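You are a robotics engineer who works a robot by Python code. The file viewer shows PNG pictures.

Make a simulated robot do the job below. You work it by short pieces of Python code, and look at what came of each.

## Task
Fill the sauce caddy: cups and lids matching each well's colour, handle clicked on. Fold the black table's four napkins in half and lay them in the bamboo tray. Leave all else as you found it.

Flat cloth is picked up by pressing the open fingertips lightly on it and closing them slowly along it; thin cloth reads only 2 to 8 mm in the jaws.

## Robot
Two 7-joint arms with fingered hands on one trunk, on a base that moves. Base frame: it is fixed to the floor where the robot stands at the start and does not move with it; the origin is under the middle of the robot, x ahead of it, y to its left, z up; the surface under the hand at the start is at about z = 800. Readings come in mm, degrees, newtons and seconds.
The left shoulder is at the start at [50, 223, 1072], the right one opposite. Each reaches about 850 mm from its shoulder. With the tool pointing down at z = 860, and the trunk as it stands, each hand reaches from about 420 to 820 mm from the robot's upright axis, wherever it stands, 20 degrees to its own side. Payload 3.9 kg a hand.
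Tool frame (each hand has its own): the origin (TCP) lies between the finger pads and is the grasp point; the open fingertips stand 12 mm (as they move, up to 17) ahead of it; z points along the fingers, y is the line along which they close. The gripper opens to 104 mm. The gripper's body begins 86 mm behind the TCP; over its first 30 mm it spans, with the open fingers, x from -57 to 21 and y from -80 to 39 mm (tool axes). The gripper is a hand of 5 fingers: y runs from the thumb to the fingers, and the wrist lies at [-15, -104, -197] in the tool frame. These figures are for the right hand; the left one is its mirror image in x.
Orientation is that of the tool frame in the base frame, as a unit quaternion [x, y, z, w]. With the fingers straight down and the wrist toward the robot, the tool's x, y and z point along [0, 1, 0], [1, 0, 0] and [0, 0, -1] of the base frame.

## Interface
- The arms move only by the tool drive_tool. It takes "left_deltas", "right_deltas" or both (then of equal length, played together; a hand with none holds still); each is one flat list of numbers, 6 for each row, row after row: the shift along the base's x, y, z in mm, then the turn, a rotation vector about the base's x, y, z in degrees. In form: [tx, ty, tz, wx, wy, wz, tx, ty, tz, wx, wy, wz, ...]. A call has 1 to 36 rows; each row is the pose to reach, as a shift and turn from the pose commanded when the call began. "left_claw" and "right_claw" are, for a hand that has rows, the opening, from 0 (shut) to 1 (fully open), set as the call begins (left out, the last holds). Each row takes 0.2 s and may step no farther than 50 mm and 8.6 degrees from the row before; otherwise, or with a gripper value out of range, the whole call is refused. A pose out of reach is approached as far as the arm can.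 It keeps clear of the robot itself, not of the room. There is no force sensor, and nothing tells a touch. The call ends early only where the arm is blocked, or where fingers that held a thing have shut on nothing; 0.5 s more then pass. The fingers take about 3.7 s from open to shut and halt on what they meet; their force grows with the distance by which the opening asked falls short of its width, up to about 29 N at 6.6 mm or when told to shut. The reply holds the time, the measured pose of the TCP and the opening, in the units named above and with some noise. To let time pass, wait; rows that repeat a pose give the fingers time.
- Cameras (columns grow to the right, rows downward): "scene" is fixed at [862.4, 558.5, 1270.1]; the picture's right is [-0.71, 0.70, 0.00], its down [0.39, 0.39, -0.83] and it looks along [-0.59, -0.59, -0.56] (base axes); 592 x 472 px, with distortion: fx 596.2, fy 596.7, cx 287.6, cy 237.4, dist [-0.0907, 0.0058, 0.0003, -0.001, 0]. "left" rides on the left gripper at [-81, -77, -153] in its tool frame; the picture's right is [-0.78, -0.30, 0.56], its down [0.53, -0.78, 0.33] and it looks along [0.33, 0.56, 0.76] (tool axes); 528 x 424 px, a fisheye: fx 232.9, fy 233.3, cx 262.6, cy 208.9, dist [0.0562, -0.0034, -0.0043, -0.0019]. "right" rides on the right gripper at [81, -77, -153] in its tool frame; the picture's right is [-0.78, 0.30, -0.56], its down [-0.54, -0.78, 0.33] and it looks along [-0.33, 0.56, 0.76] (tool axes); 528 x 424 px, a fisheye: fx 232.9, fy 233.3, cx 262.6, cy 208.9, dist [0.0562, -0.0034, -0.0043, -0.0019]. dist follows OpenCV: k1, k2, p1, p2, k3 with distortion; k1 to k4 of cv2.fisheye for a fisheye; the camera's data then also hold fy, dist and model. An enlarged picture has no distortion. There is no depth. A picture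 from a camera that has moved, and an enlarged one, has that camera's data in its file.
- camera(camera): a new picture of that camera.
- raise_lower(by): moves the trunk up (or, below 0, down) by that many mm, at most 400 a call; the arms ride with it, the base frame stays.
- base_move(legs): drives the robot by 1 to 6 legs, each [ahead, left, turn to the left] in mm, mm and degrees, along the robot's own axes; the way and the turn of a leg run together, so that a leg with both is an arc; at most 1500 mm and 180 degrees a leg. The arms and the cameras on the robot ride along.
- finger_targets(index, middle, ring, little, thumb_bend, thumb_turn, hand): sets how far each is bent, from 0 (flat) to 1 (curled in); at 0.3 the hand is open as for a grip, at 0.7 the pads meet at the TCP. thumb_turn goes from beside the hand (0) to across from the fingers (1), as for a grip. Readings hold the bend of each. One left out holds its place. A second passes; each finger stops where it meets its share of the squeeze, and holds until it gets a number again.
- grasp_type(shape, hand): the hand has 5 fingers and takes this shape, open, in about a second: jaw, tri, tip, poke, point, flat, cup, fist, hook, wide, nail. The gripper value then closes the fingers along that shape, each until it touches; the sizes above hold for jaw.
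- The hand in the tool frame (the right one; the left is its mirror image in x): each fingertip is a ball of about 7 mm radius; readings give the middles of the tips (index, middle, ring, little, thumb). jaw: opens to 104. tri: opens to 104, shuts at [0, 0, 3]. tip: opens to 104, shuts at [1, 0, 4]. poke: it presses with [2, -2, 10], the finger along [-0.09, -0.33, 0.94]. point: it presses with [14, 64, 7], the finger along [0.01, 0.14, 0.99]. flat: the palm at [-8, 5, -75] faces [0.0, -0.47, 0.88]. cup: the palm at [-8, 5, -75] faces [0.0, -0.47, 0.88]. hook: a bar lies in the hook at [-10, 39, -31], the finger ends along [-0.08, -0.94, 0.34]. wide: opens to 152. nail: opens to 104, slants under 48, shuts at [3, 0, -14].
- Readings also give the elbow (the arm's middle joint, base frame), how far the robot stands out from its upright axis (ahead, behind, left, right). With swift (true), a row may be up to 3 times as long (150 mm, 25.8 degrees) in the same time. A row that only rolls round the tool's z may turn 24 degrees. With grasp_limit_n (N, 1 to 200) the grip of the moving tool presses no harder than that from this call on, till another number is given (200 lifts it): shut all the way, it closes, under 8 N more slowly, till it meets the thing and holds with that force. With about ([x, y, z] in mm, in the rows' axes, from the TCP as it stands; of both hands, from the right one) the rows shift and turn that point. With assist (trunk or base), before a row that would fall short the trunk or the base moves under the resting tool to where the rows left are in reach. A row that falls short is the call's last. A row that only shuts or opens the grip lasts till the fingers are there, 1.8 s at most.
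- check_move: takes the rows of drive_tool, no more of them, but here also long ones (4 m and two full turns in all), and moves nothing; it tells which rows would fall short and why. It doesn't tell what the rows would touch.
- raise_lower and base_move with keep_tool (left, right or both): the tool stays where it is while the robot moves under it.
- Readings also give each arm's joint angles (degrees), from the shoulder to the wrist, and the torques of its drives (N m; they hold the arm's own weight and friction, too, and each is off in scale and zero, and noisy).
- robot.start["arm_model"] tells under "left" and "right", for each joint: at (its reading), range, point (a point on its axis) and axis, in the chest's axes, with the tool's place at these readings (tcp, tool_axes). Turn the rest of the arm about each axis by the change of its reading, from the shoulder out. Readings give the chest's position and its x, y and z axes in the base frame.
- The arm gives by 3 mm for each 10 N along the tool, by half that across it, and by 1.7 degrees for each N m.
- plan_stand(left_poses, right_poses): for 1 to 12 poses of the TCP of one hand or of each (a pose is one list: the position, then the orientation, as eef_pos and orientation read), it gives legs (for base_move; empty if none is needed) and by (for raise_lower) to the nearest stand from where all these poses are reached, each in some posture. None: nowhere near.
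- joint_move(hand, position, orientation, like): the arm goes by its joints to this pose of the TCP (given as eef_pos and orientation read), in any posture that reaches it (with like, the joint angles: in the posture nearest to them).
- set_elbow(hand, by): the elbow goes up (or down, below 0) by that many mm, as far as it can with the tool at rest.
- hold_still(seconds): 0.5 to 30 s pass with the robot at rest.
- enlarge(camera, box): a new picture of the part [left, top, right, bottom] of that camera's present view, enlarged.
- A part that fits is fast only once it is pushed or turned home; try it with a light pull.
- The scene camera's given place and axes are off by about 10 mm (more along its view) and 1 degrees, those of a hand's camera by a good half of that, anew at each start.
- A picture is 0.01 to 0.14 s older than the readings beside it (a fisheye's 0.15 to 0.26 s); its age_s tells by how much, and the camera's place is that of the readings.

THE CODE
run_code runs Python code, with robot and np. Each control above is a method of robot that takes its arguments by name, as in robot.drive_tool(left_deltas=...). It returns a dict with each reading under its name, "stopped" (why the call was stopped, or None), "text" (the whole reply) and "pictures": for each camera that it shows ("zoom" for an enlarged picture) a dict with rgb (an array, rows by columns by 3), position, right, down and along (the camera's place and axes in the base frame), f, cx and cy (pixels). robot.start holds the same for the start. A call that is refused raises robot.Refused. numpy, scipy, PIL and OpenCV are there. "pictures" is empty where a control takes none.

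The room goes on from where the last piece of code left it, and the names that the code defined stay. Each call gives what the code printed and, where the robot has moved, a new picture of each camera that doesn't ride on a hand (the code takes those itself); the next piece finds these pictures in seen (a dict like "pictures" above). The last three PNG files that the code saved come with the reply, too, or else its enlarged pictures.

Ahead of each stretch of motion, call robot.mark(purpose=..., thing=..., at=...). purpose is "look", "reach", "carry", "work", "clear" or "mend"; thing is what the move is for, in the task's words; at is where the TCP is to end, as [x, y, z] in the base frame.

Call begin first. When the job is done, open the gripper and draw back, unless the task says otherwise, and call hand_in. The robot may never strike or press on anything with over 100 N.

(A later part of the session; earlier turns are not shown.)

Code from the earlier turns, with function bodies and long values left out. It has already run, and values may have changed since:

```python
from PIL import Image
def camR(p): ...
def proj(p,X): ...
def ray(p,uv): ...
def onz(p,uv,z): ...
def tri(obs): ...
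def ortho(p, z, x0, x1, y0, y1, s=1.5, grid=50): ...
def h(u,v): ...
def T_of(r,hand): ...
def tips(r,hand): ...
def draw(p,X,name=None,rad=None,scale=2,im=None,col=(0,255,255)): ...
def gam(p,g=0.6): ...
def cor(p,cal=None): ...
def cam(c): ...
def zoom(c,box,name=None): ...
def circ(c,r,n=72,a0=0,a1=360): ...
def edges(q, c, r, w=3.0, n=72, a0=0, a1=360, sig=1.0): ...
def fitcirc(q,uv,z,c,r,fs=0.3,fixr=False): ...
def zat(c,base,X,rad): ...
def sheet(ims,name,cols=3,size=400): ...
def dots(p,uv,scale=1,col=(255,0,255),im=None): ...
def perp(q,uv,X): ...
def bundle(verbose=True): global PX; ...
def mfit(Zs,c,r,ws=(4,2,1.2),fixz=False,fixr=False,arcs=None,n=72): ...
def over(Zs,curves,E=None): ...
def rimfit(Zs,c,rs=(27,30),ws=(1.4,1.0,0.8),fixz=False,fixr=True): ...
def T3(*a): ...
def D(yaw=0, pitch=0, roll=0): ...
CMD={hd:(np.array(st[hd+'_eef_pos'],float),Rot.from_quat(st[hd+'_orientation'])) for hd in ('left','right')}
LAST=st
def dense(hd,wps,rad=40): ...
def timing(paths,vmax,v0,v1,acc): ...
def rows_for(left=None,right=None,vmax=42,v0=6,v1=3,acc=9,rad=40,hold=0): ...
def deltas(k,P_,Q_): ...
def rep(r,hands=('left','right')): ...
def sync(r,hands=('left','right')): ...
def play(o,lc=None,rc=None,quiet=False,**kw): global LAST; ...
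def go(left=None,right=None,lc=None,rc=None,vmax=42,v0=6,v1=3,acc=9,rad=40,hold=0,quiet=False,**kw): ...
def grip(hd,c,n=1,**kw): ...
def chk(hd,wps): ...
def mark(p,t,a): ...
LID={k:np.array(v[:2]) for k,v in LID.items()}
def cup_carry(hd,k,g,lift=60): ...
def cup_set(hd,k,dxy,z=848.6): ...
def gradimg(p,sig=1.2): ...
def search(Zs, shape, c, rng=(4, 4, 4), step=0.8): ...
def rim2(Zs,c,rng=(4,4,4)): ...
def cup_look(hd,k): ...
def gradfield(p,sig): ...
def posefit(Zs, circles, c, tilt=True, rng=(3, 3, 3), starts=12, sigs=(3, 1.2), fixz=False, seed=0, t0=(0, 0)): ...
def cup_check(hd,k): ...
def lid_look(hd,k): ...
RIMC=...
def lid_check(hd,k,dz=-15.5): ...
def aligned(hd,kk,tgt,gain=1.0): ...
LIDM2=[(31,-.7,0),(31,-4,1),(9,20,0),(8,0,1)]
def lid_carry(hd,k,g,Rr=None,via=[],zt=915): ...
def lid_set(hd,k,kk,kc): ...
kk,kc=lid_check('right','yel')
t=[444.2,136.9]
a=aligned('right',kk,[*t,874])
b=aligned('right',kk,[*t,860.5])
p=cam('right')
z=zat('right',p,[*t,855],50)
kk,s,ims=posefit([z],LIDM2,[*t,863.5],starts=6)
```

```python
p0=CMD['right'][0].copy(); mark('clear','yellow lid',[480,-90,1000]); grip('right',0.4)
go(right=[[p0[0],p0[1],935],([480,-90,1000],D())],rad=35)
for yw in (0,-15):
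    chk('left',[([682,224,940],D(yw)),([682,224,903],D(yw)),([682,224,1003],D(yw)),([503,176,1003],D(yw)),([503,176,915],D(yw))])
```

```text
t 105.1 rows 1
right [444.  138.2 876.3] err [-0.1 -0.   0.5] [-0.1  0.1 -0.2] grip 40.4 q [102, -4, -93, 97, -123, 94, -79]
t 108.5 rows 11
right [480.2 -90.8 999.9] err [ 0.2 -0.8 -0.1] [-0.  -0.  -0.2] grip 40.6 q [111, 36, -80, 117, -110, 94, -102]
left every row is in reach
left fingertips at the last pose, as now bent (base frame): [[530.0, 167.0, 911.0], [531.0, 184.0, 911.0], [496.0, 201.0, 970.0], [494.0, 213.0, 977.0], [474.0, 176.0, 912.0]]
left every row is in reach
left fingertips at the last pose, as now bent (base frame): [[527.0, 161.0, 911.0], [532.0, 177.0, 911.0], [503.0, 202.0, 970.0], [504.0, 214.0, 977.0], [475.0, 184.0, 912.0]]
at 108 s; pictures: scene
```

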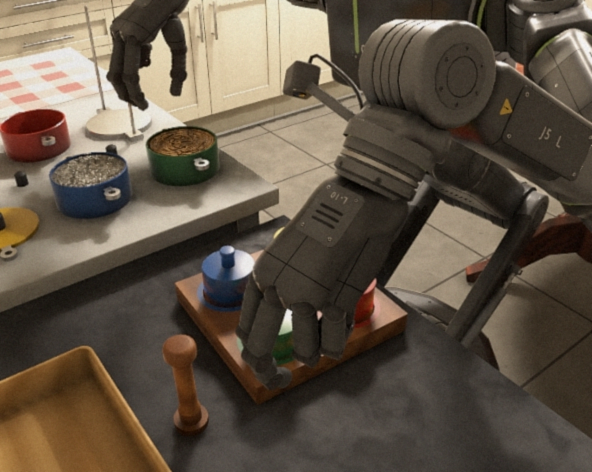

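```python
g=np.array([682.5,223.6,903]); mark('reach','handle',g)
go(left=[(g+[0,0,47],D(-10)),g+[0,0,25]],lc=0.52,rad=25)
HM=[(17,8,0),(17,0,1),(15,101,0),(11,22,1)]
p=cam('left'); ps=cam('scene'); c=np.array([682.5,223.9,800])
Zs=[zat('left',p,c+[0,0,60],55),zat('scene',ps,c+[0,0,50],72)]
kk,s,ims=posefit(Zs,HM,c,tilt=False,fixz=True,starts=4); print(kk.round(1),s); sheet(ims,'a',2,592)
```

```text
t 111.1 rows 7
left [682.6 223.9 927.8] err [ 0.1  0.3 -0.2] [-0.2 -0.1 -0.1] grip 52.0 q [80, 30, -45, 72, 50, -82, 17]
[682.6 223.8 800.    0.    0. ] 0.5905829817011118
at 111 s; pictures: scene, a.png
```

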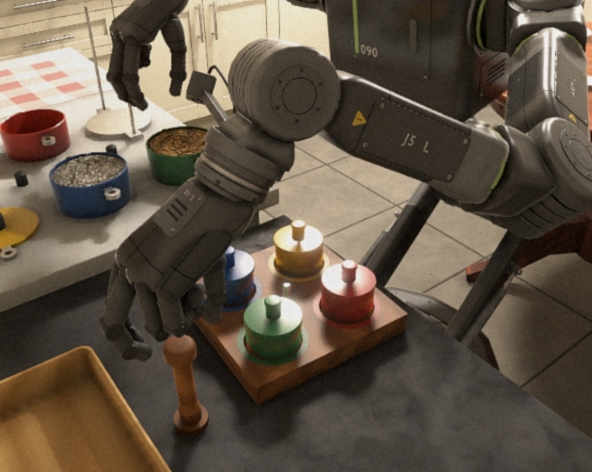

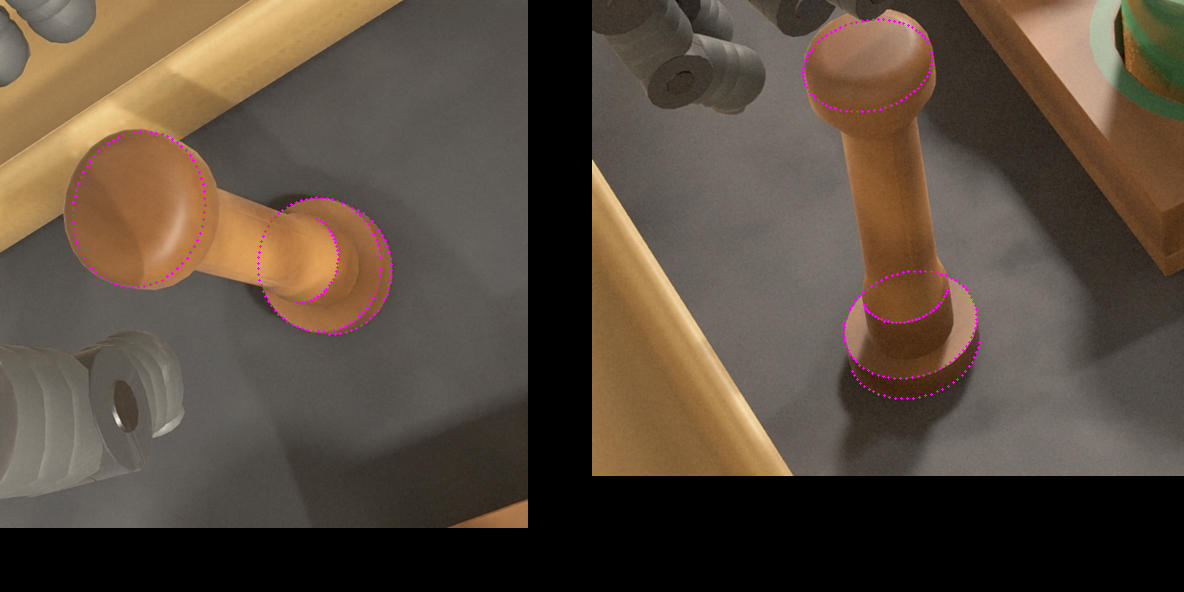

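```python
ps=cam('scene'); zp=zat('scene',ps,[503.4,176.2,840],22)
kp,s,imp=posefit([zp],[(3.5,0,0),(5,-3,1)],[503.4,176.2,846],tilt=False,fixz=True,rng=(1.5,1.5,0),starts=4); print('pin',kp.round(1),s)
g=np.array([682.5,223.2,902.3])
go(left=[g],vmax=16)
r=grip('left',0.0,grasp_limit_n=15); print(r['left_fingertips'])
PIN=np.array([503.4,176.2])
mark('carry','handle',[*PIN,928])
r=go(left=[g+[0,0,105],[*PIN,1007],[*PIN,965]],rad=30,vmax=36)
print(r['left_fingertips'])
def handle_check():
    p=cam('left'); ps=cam('scene'); c=np.array(LAST['left_eef_pos'])-[0,0,102.3]
    Zs=[zat('left',p,c+[0,0,55],60),zat('scene',ps,c+[0,0,45],85),zat('left',p,c+[0,0,8],30),zat('scene',ps,c+[0,0,5],32)]
    kk,s,ims=posefit(Zs,HM,c,rng=(5,5,2),starts=8); print('handle',kk.round(1),s); sheet(ims,'a',2,592); return kk
kk=handle_check()
```

```text
pin [504.  176.3 846.    0.    0. ] 0.7478747549850377
t 112.2 rows 3
left [682.4 224.  902.9] err [-0.1  0.8  0.6] [-0.2 -0.1 -0.1] grip 52.0 q [78, 30, -45, 73, 49, -79, 17]
t 114.4 rows 1
left [682.6 223.6 902.7] err [0.1 0.4 0.4] [-0.2 -0.1 -0.2] grip 21.1 q [78, 30, -45, 73, 49, -79, 17]
[[-9.4, 17.7, 3.7], [8.8, 17.9, 3.2], [25.2, -6.7, -61.9], [36.1, -7.6, -66.1], [0.0, -18.0, 2.6]]
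t 117.3 rows 12
left [503.3 176.3 965.2] err [-0.1  0.1  0.2] [-0.2 -0.1 -0.1] grip 21.1 q [79, 44, -48, 117, 60, -98, 47]
[[-9.4, 17.1, 3.9], [8.4, 19.1, 3.4], [24.5, -4.8, -66.4], [36.9, -6.3, -71.1], [0.0, -18.0, 2.6]]
handle [500.8 176.3 862.3  -0.3   2.1] 0.3816268918545038
at 117 s; pictures: scene, a.png
```

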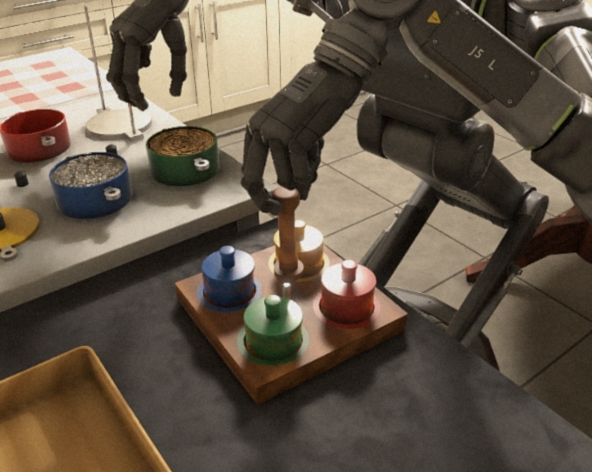

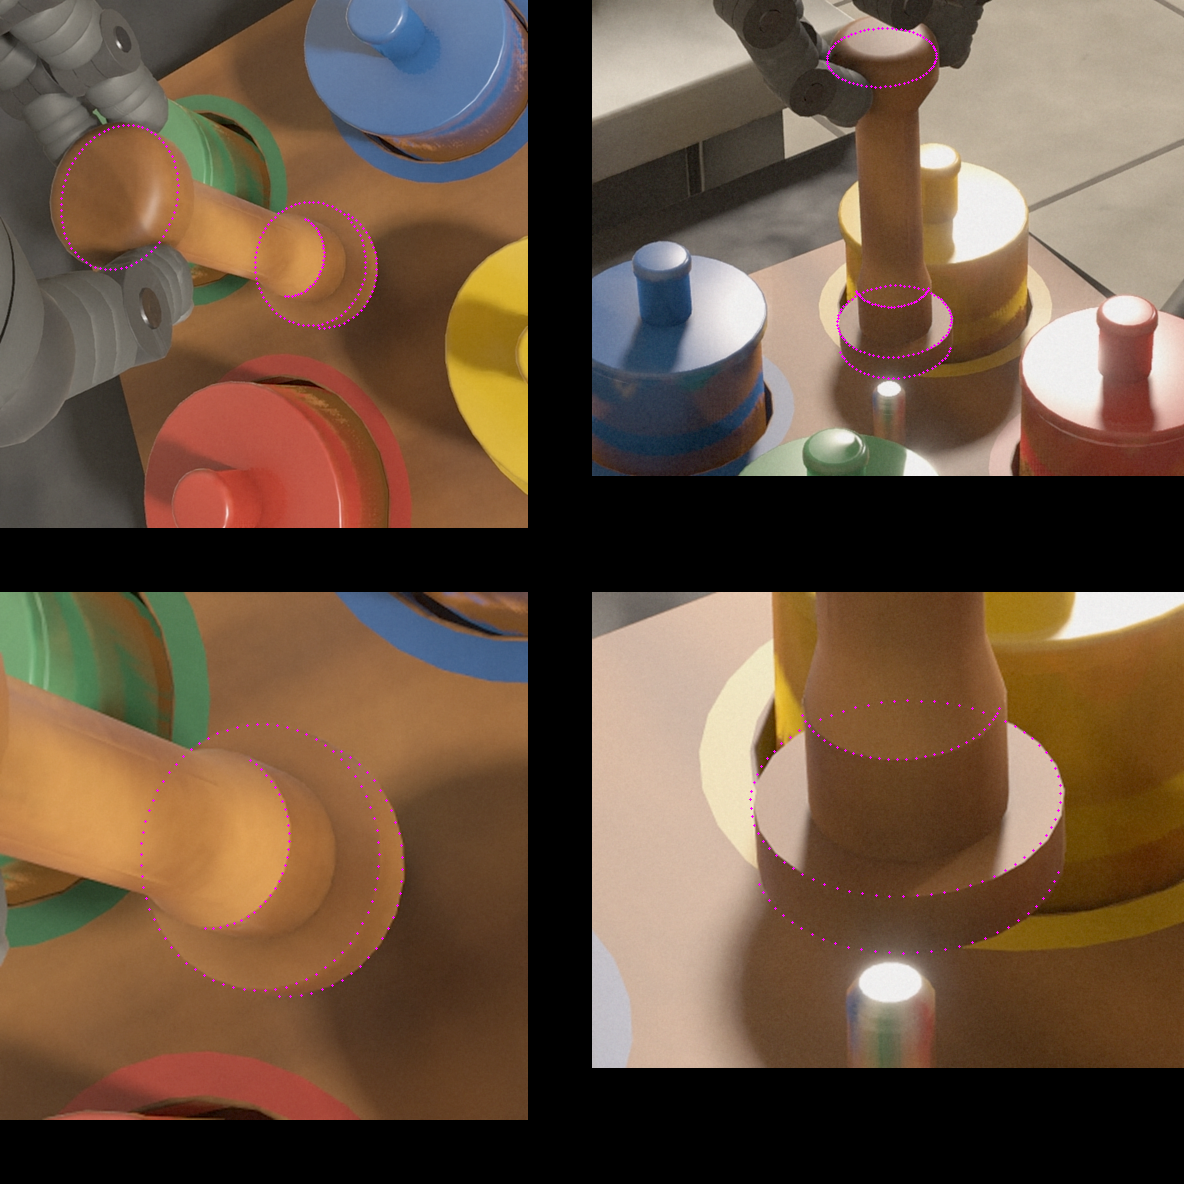

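```python
kk=np.array([500.6,176.4,862.3,-0.3,2.0]); PIN=np.array([503.8,176.3])
a=aligned('left',kk,[*PIN,849.5])
go(left=[a],vmax=6,v0=4,v1=2)
kk=handle_check()
```

```text
t 118.2 rows 3
left [503.  176.  952.4] err [-0.   0.4  0.2] [-0.1  0.1 -0.1] grip 21.1 q [77, 45, -49, 119, 56, -96, 48]
handle [504.1 177.2 849.8   0.3   0.1] 0.4086226062083851
at 118 s; pictures: scene, a.png
```

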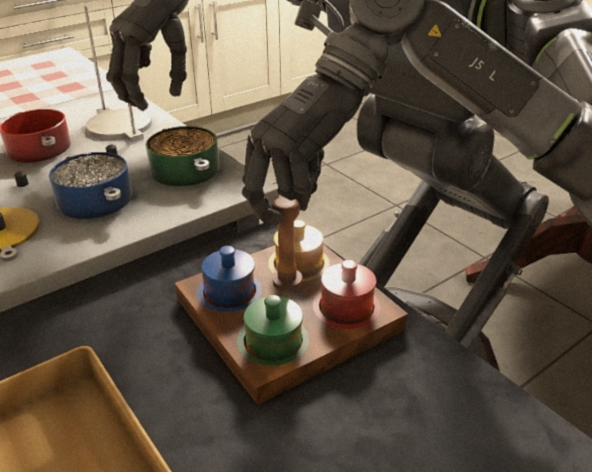

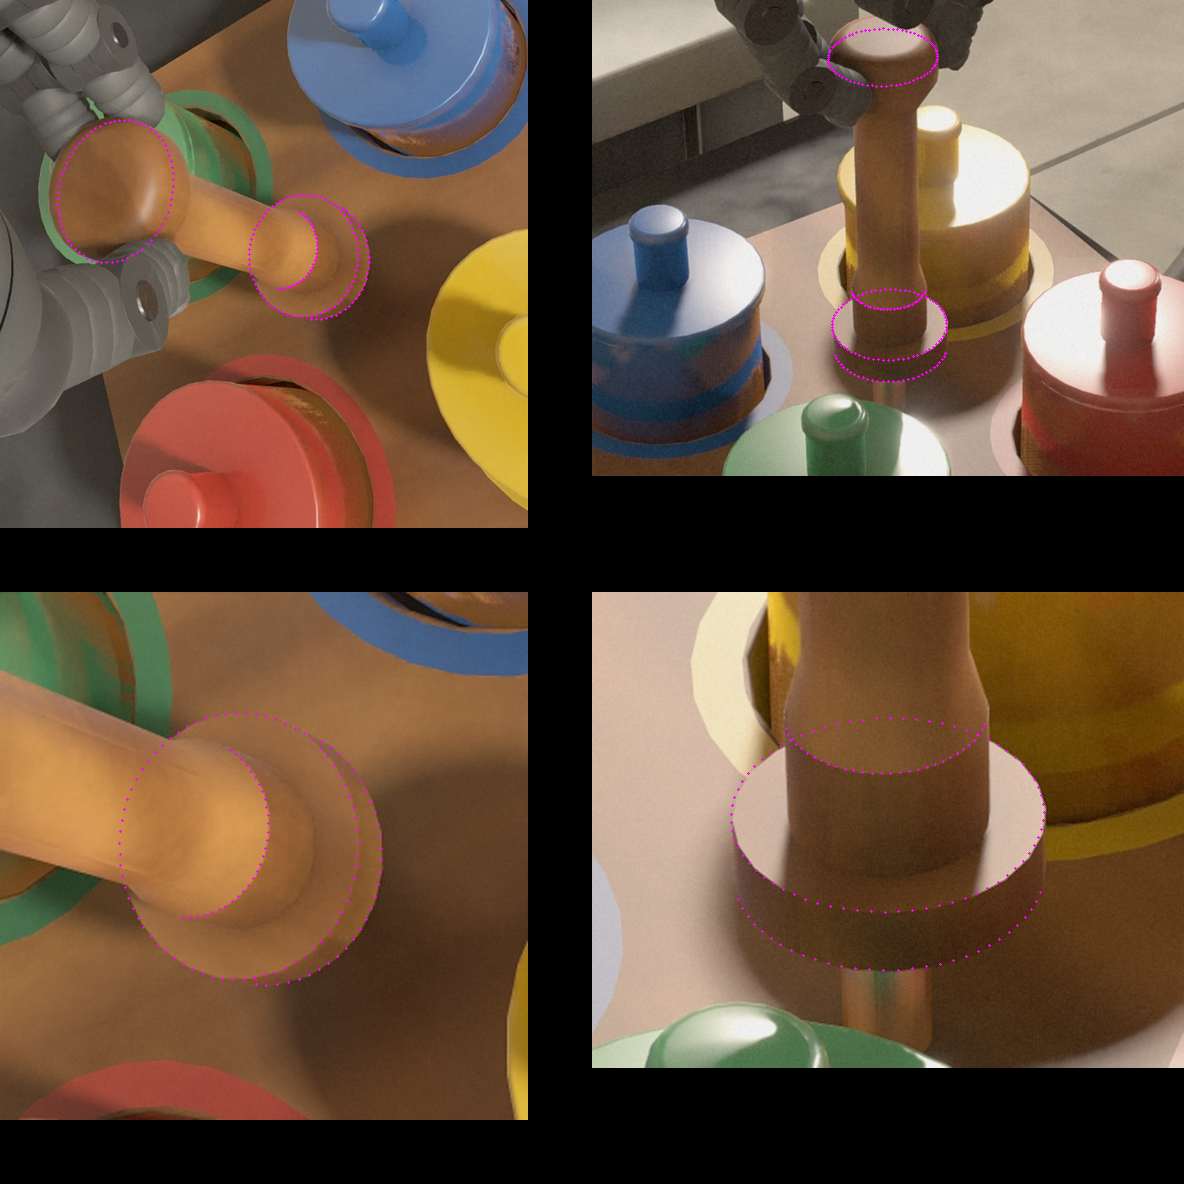

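```python
H0=CMD['left'][0]+[-0.3,-0.7,0]; HZ=H0[2]-23.6   # TCP height with the flange on the wood
mark('work','handle',[*H0[:2],HZ])
r=go(left=[H0-[0,0,3],[*H0[:2],HZ-1.5]],vmax=5,v0=3,v1=2,rad=2,hold=1)
print(HZ,r['left_joint torques'],r['left_fingertips'])
kk=handle_check()
```

```text
t 120.1 rows 7
left [502.6 175.3 929.3] err [-0.1  0.4  2.2] [ 0.   0.  -0.1] grip 20.8 q [74, 46, -50, 120, 54, -94, 48]
928.6327015986584 [11.57, 2.22, 5.02, -0.07, -0.27, 0.07, 0.1] [[-9.8, 16.8, 3.8], [9.9, 17.7, 3.6], [24.5, -4.8, -66.4], [36.9, -6.3, -71.1], [-0.7, -18.4, 2.8]]
handle [503.8 176.4 827.4   0.1   0.3] 0.3619062999632038
at 120 s; pictures: scene, a.png
```

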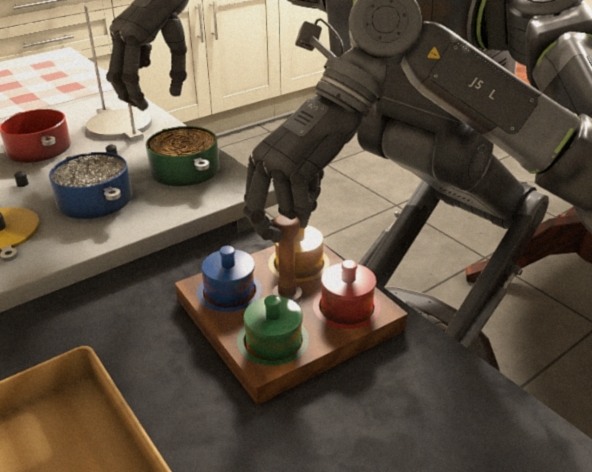

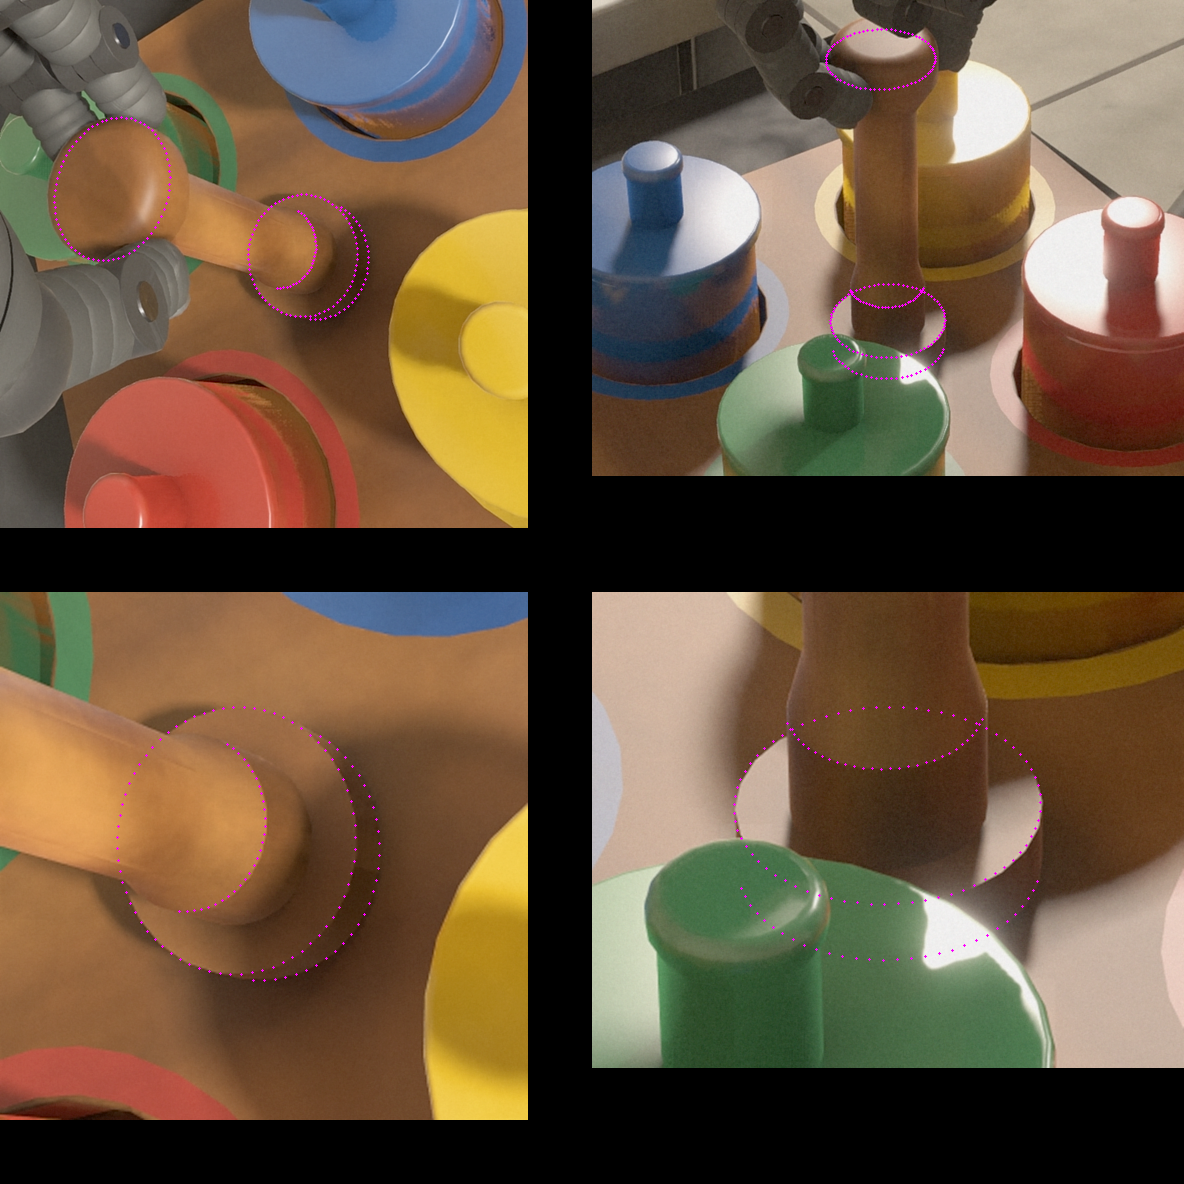

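```python
ps=cam('scene'); zb=zoom('scene',[262,270,312,310])
r=go(left=[[*H0[:2],HZ-10]],vmax=3,v0=2,v1=2,hold=1,lc=0.0,grasp_limit_n=29)
print(r['left_joint torques'],r['left_fingertips'])
za=zoom('scene',[262,270,312,310])
kk=handle_check()
sheet([Image.fromarray(gam(z)['rgb']) for z in (zb,za)],'b',2,592)
```

```text
t 121.0 rows 4
left [502.8 175.4 927.6] err [0.1 0.5 9. ] [-0.3 -0.4 -0.1] grip 18.6 q [73, 46, -50, 120, 53, -93, 48]
[6.15, 2.41, 1.01, -0.63, 0.35, -0.44, 0.02] [[-8.9, 15.7, 4.1], [9.9, 17.7, 3.6], [24.5, -4.8, -66.4], [36.9, -6.3, -71.1], [0.9, -16.7, 2.8]]
handle [503.4 176.3 827.2  -0.1   1.2] 0.359444044280555
at 121 s; pictures: scene, a.png, b.png
```

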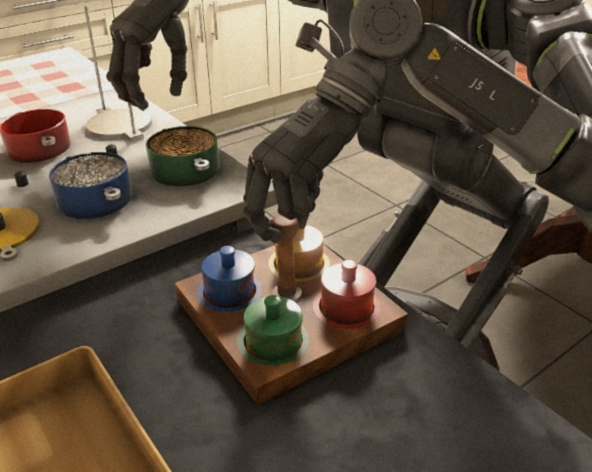

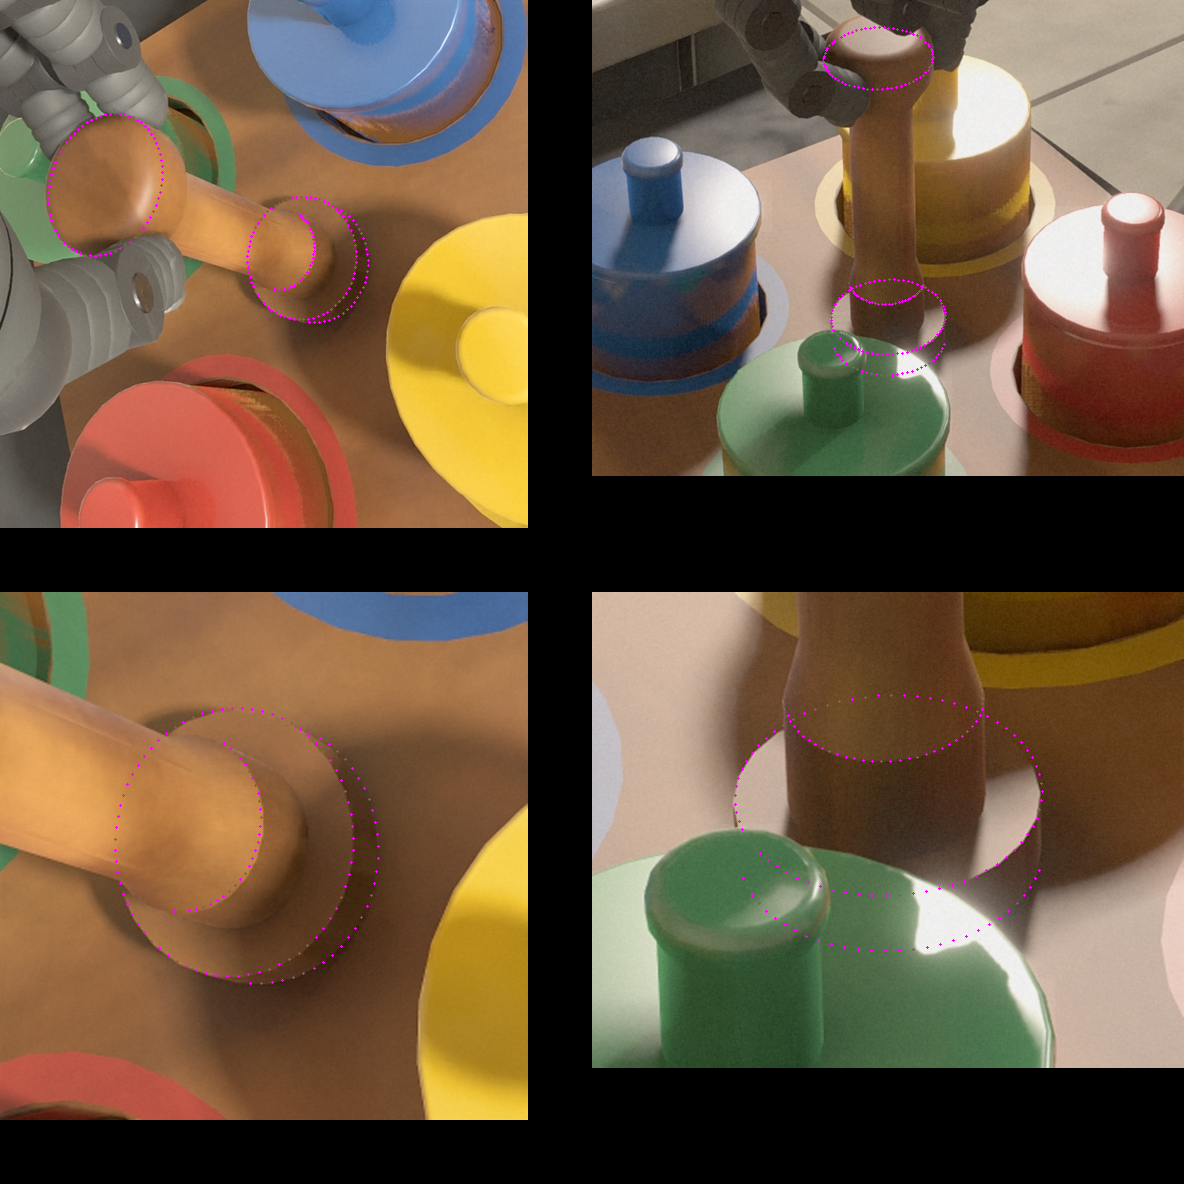

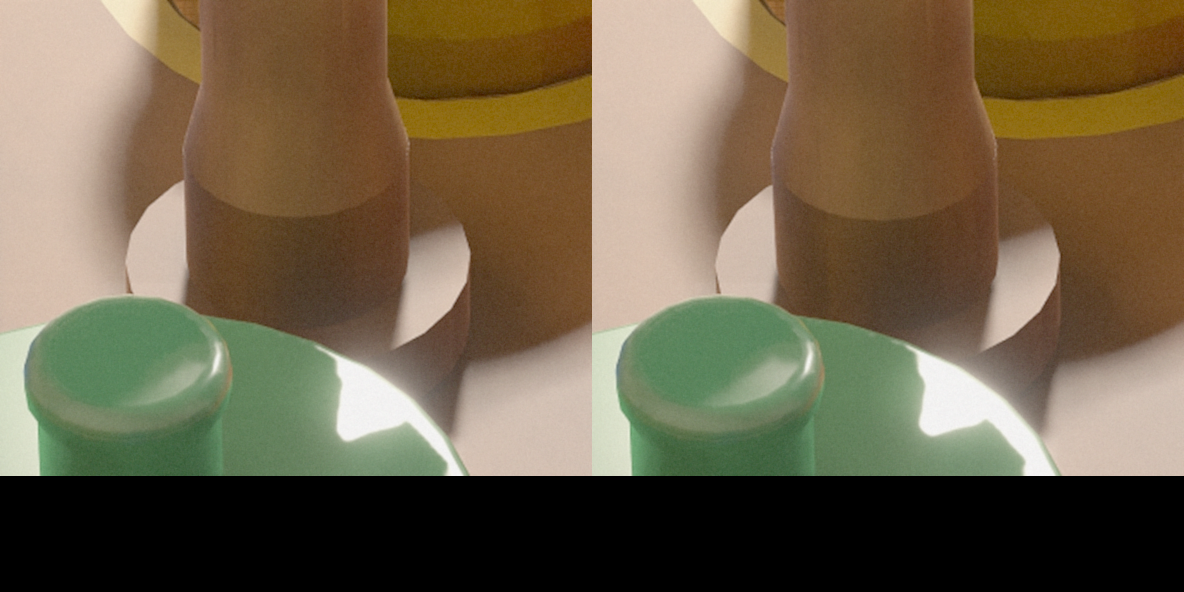

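```python
r=go(left=[[*H0[:2],HZ-17]],vmax=2.5,v0=2,v1=2,hold=1)
print(r['left_joint torques'],r['left_fingertips'])
zc=zoom('scene',[262,270,312,310])
kk=handle_check()
sheet([Image.fromarray(gam(z)['rgb']) for z in (za,zc)],'b',2,592)
```

```text
t 121.9 rows 4
left [502.5 175.6 926.9] err [-0.2  0.7 15.3] [-0.3 -0.8  0.1] grip 18.9 q [73, 46, -50, 121, 52, -92, 48]
[1.81, 2.3, -2.91, -0.98, 1.21, -0.87, 0.02] [[-10.6, 15.9, 2.8], [9.9, 17.7, 3.6], [24.5, -4.8, -66.4], [36.9, -6.3, -71.1], [0.9, -16.5, 1.8]]
handle [504.1 176.1 826.1   0.    0.6] 0.3675899308308187
at 122 s; pictures: scene, a.png, b.png
```

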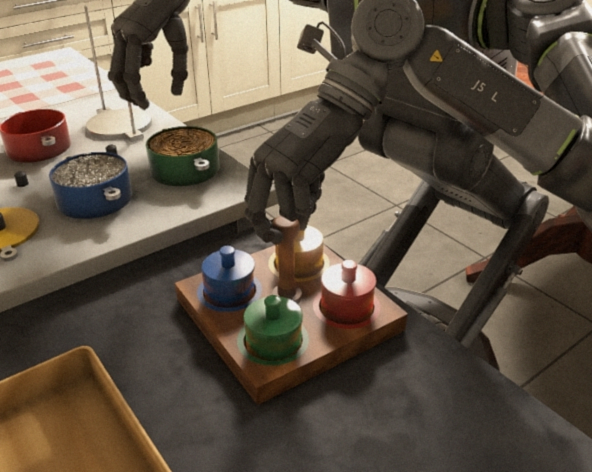

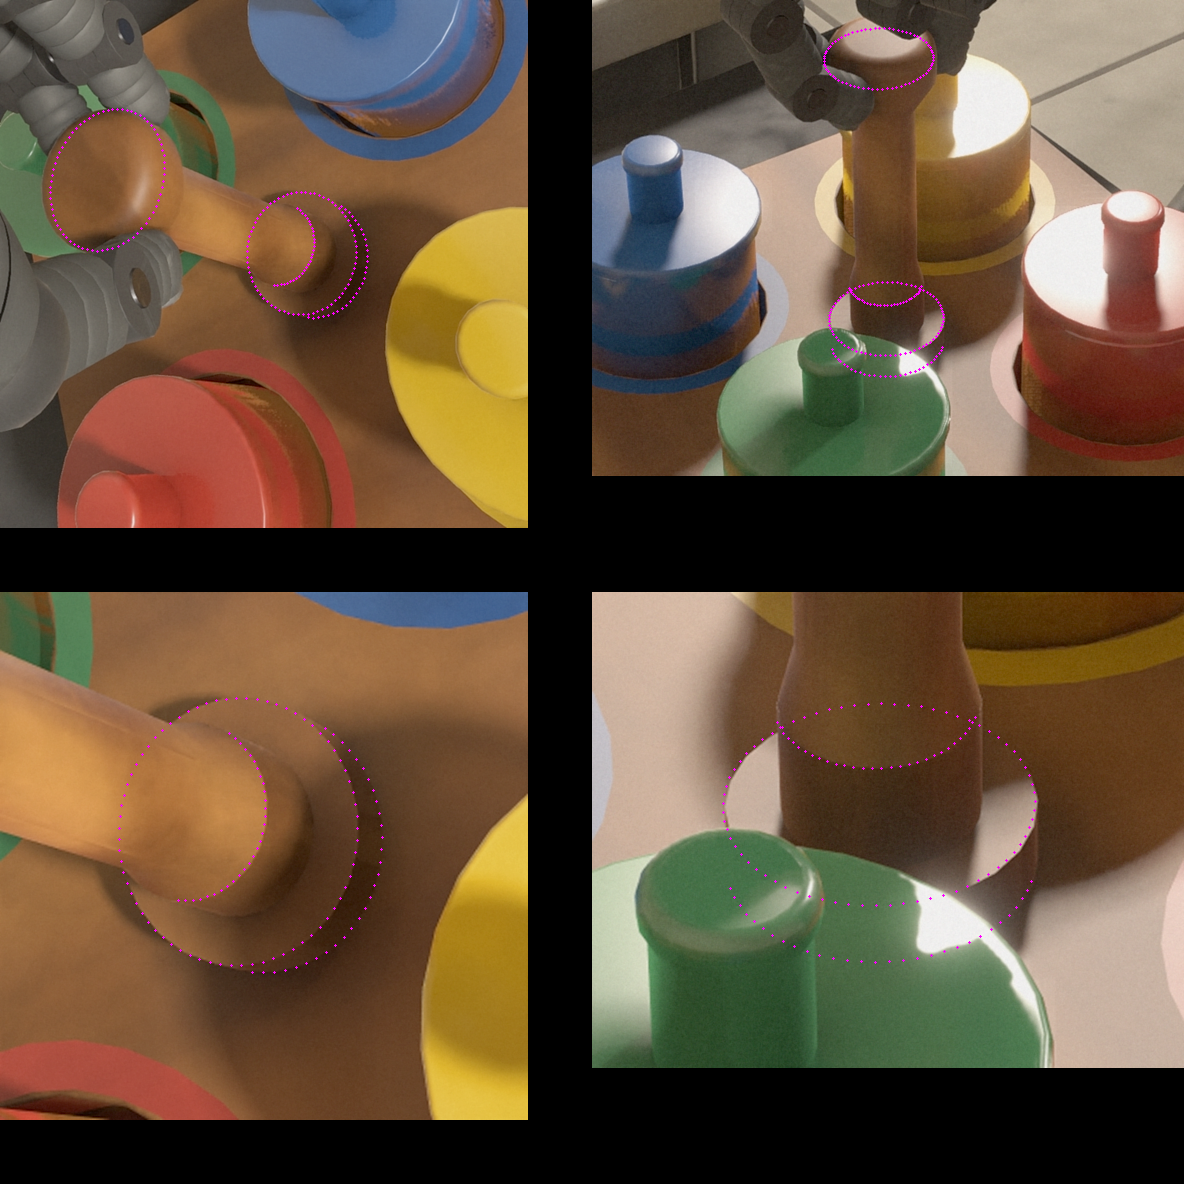

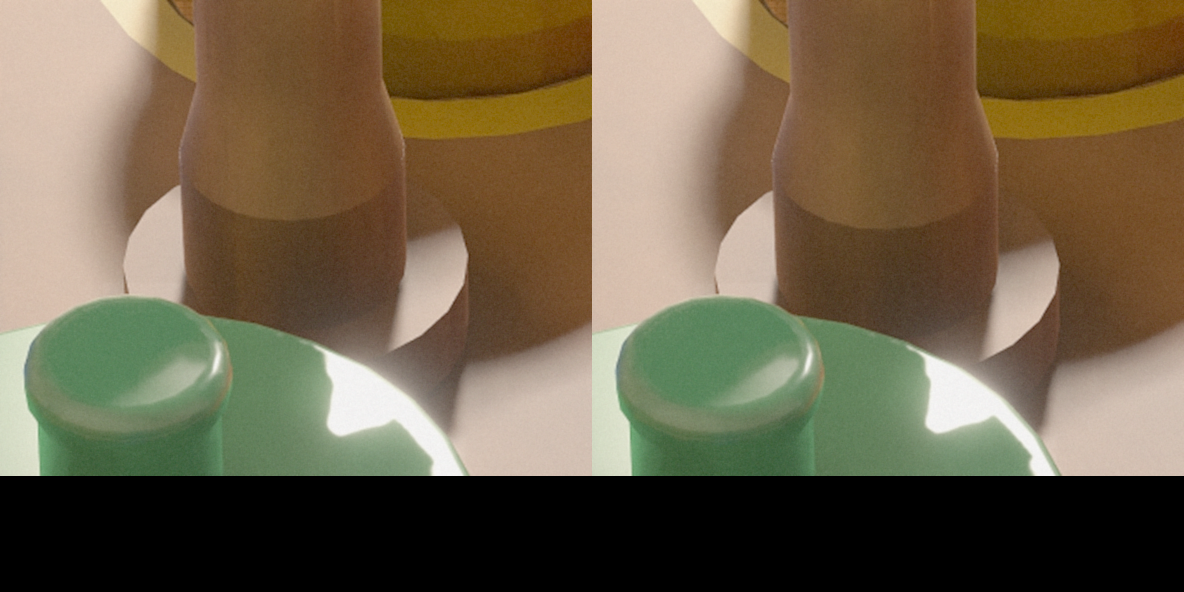

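```python
r=go(left=[[*H0[:2],930.0]],vmax=5,v0=4,v1=2,hold=1)
print(r['left_joint torques'],r['left_fingertips'])
zd=zoom('scene',[262,270,312,310])
kk=handle_check()
sheet([Image.fromarray(gam(z)['rgb']) for z in (zc,zd)],'b',2,592)
```

```text
t 123.2 rows 5
left [502.8 175.8 928.6] err [ 0.1  0.9 -1.4] [ 0.   0.2 -0.1] grip 17.7 q [74, 46, -49, 120, 54, -94, 48]
[14.9, 2.41, 8.46, 0.67, -1.07, 0.95, 0.18] [[-10.4, 16.1, 3.5], [9.9, 17.7, 3.6], [24.5, -4.8, -66.4], [36.9, -6.3, -71.1], [0.6, -17.5, 3.2]]
handle [504.1 176.1 826.1  -0.2   0.1] 0.35999514195584703
at 123 s; pictures: scene, a.png, b.png
```

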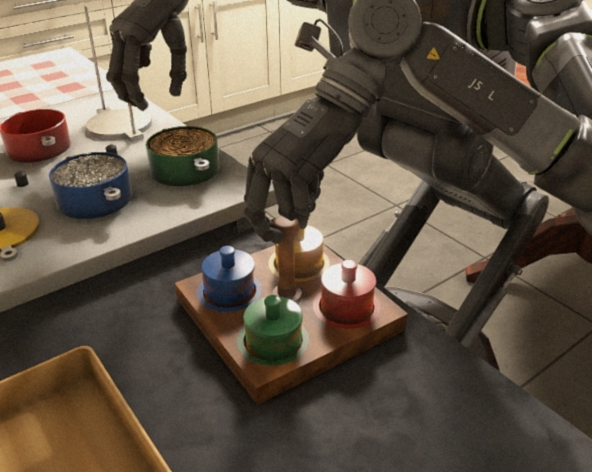

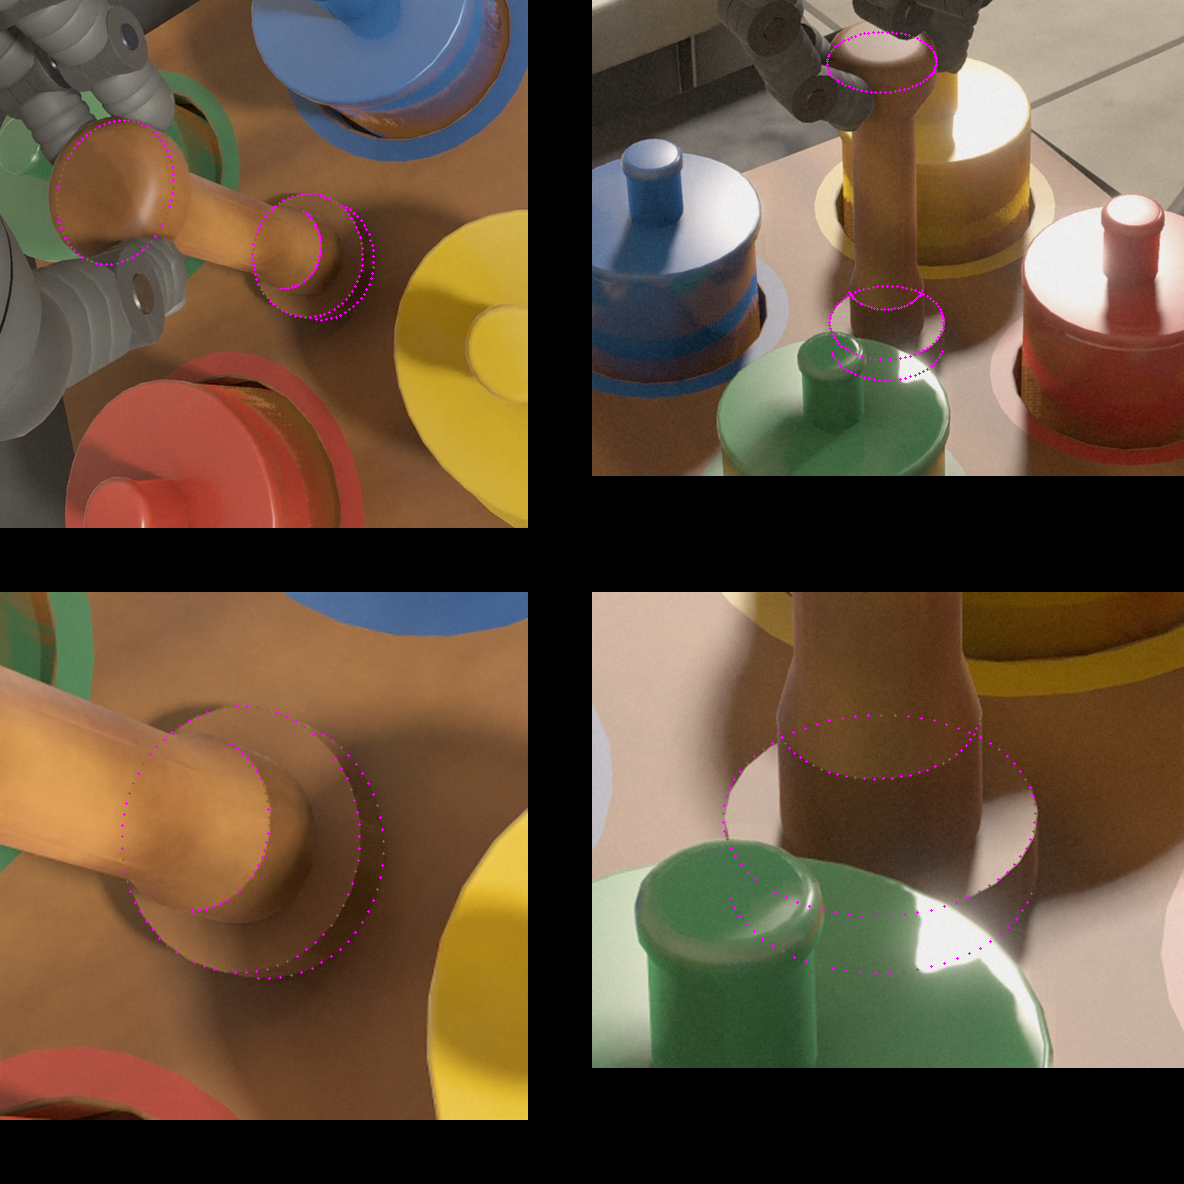

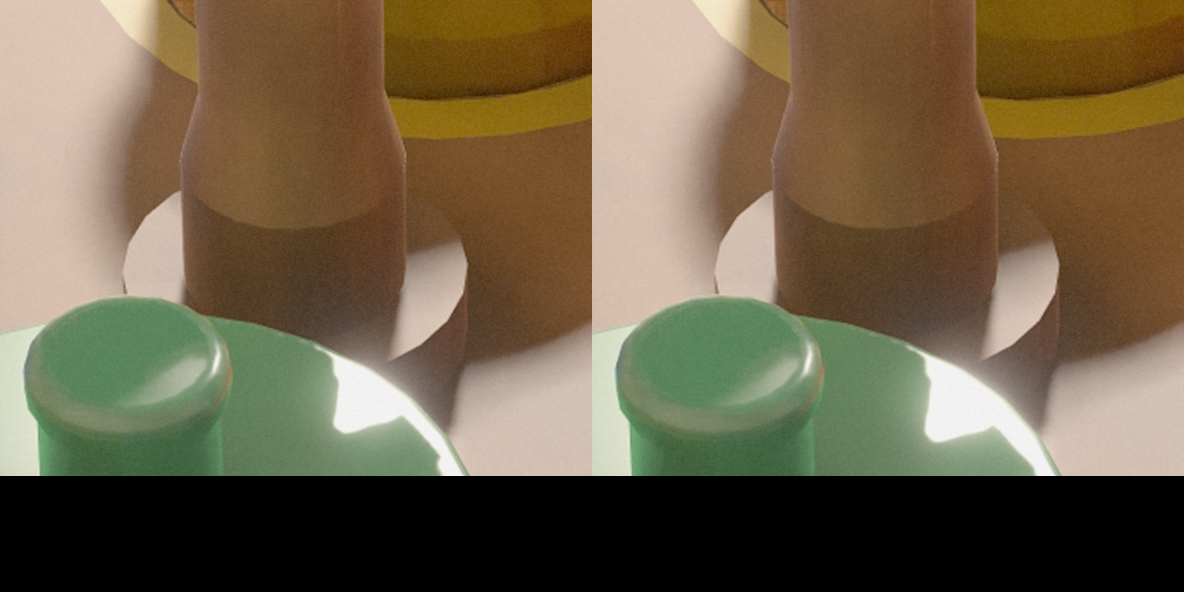

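```python
mark('clear','handle',[520,330,1000])
r=grip('left',0.52)
go(left=[[*H0[:2],985],([520,330,1000],D(-7.6))],rad=30)
pl=cam('left'); ps=cam('scene'); pr=cam('right')
ims=[]
for k in RIMC:
    c=np.array([*RIMC[k],863.3]); Zs=[zat('scene',ps,c-[0,0,8],45),zat('left',pl,c-[0,0,8],45),zat('right',pr,c-[0,0,8],45)]
    kk,s,im=posefit(Zs,LIDM2,c,starts=6); print(k,kk.round(1),round(s,2))
    ims+=[Image.fromarray(gam(z,.7)['rgb']) for z in Zs]
sheet(ims,'a',3,480)
Image.fromarray(pl['rgb']).resize((1056,848),Image.LANCZOS).save('b.png')
```

```text
t 124.9 rows 1
left [502.6 175.8 930.6] err [-0.1  0.9  0.6] [-0.1  0.1 -0.1] grip 54.0 q [74, 46, -49, 120, 54, -94, 48]
t 127.8 rows 9
left [ 520.1  330.4 1000.1] err [0.1 0.4 0.1] [ 0.   0.2 -0.1] grip 54.0 q [78, 61, -39, 106, 70, -92, 26]
yel [445.1 135.7 863.8   0.1   0.1] 0.54
red [463.3 234.1 863.5  -0.2  -0.2] 0.56
grn [564.3 218.  863.6   0.3  -0. ] 0.52
blu [541.5 116.7 863.5  -0.2   0.1] 0.56
at 128 s; pictures: scene, a.png, b.png
```

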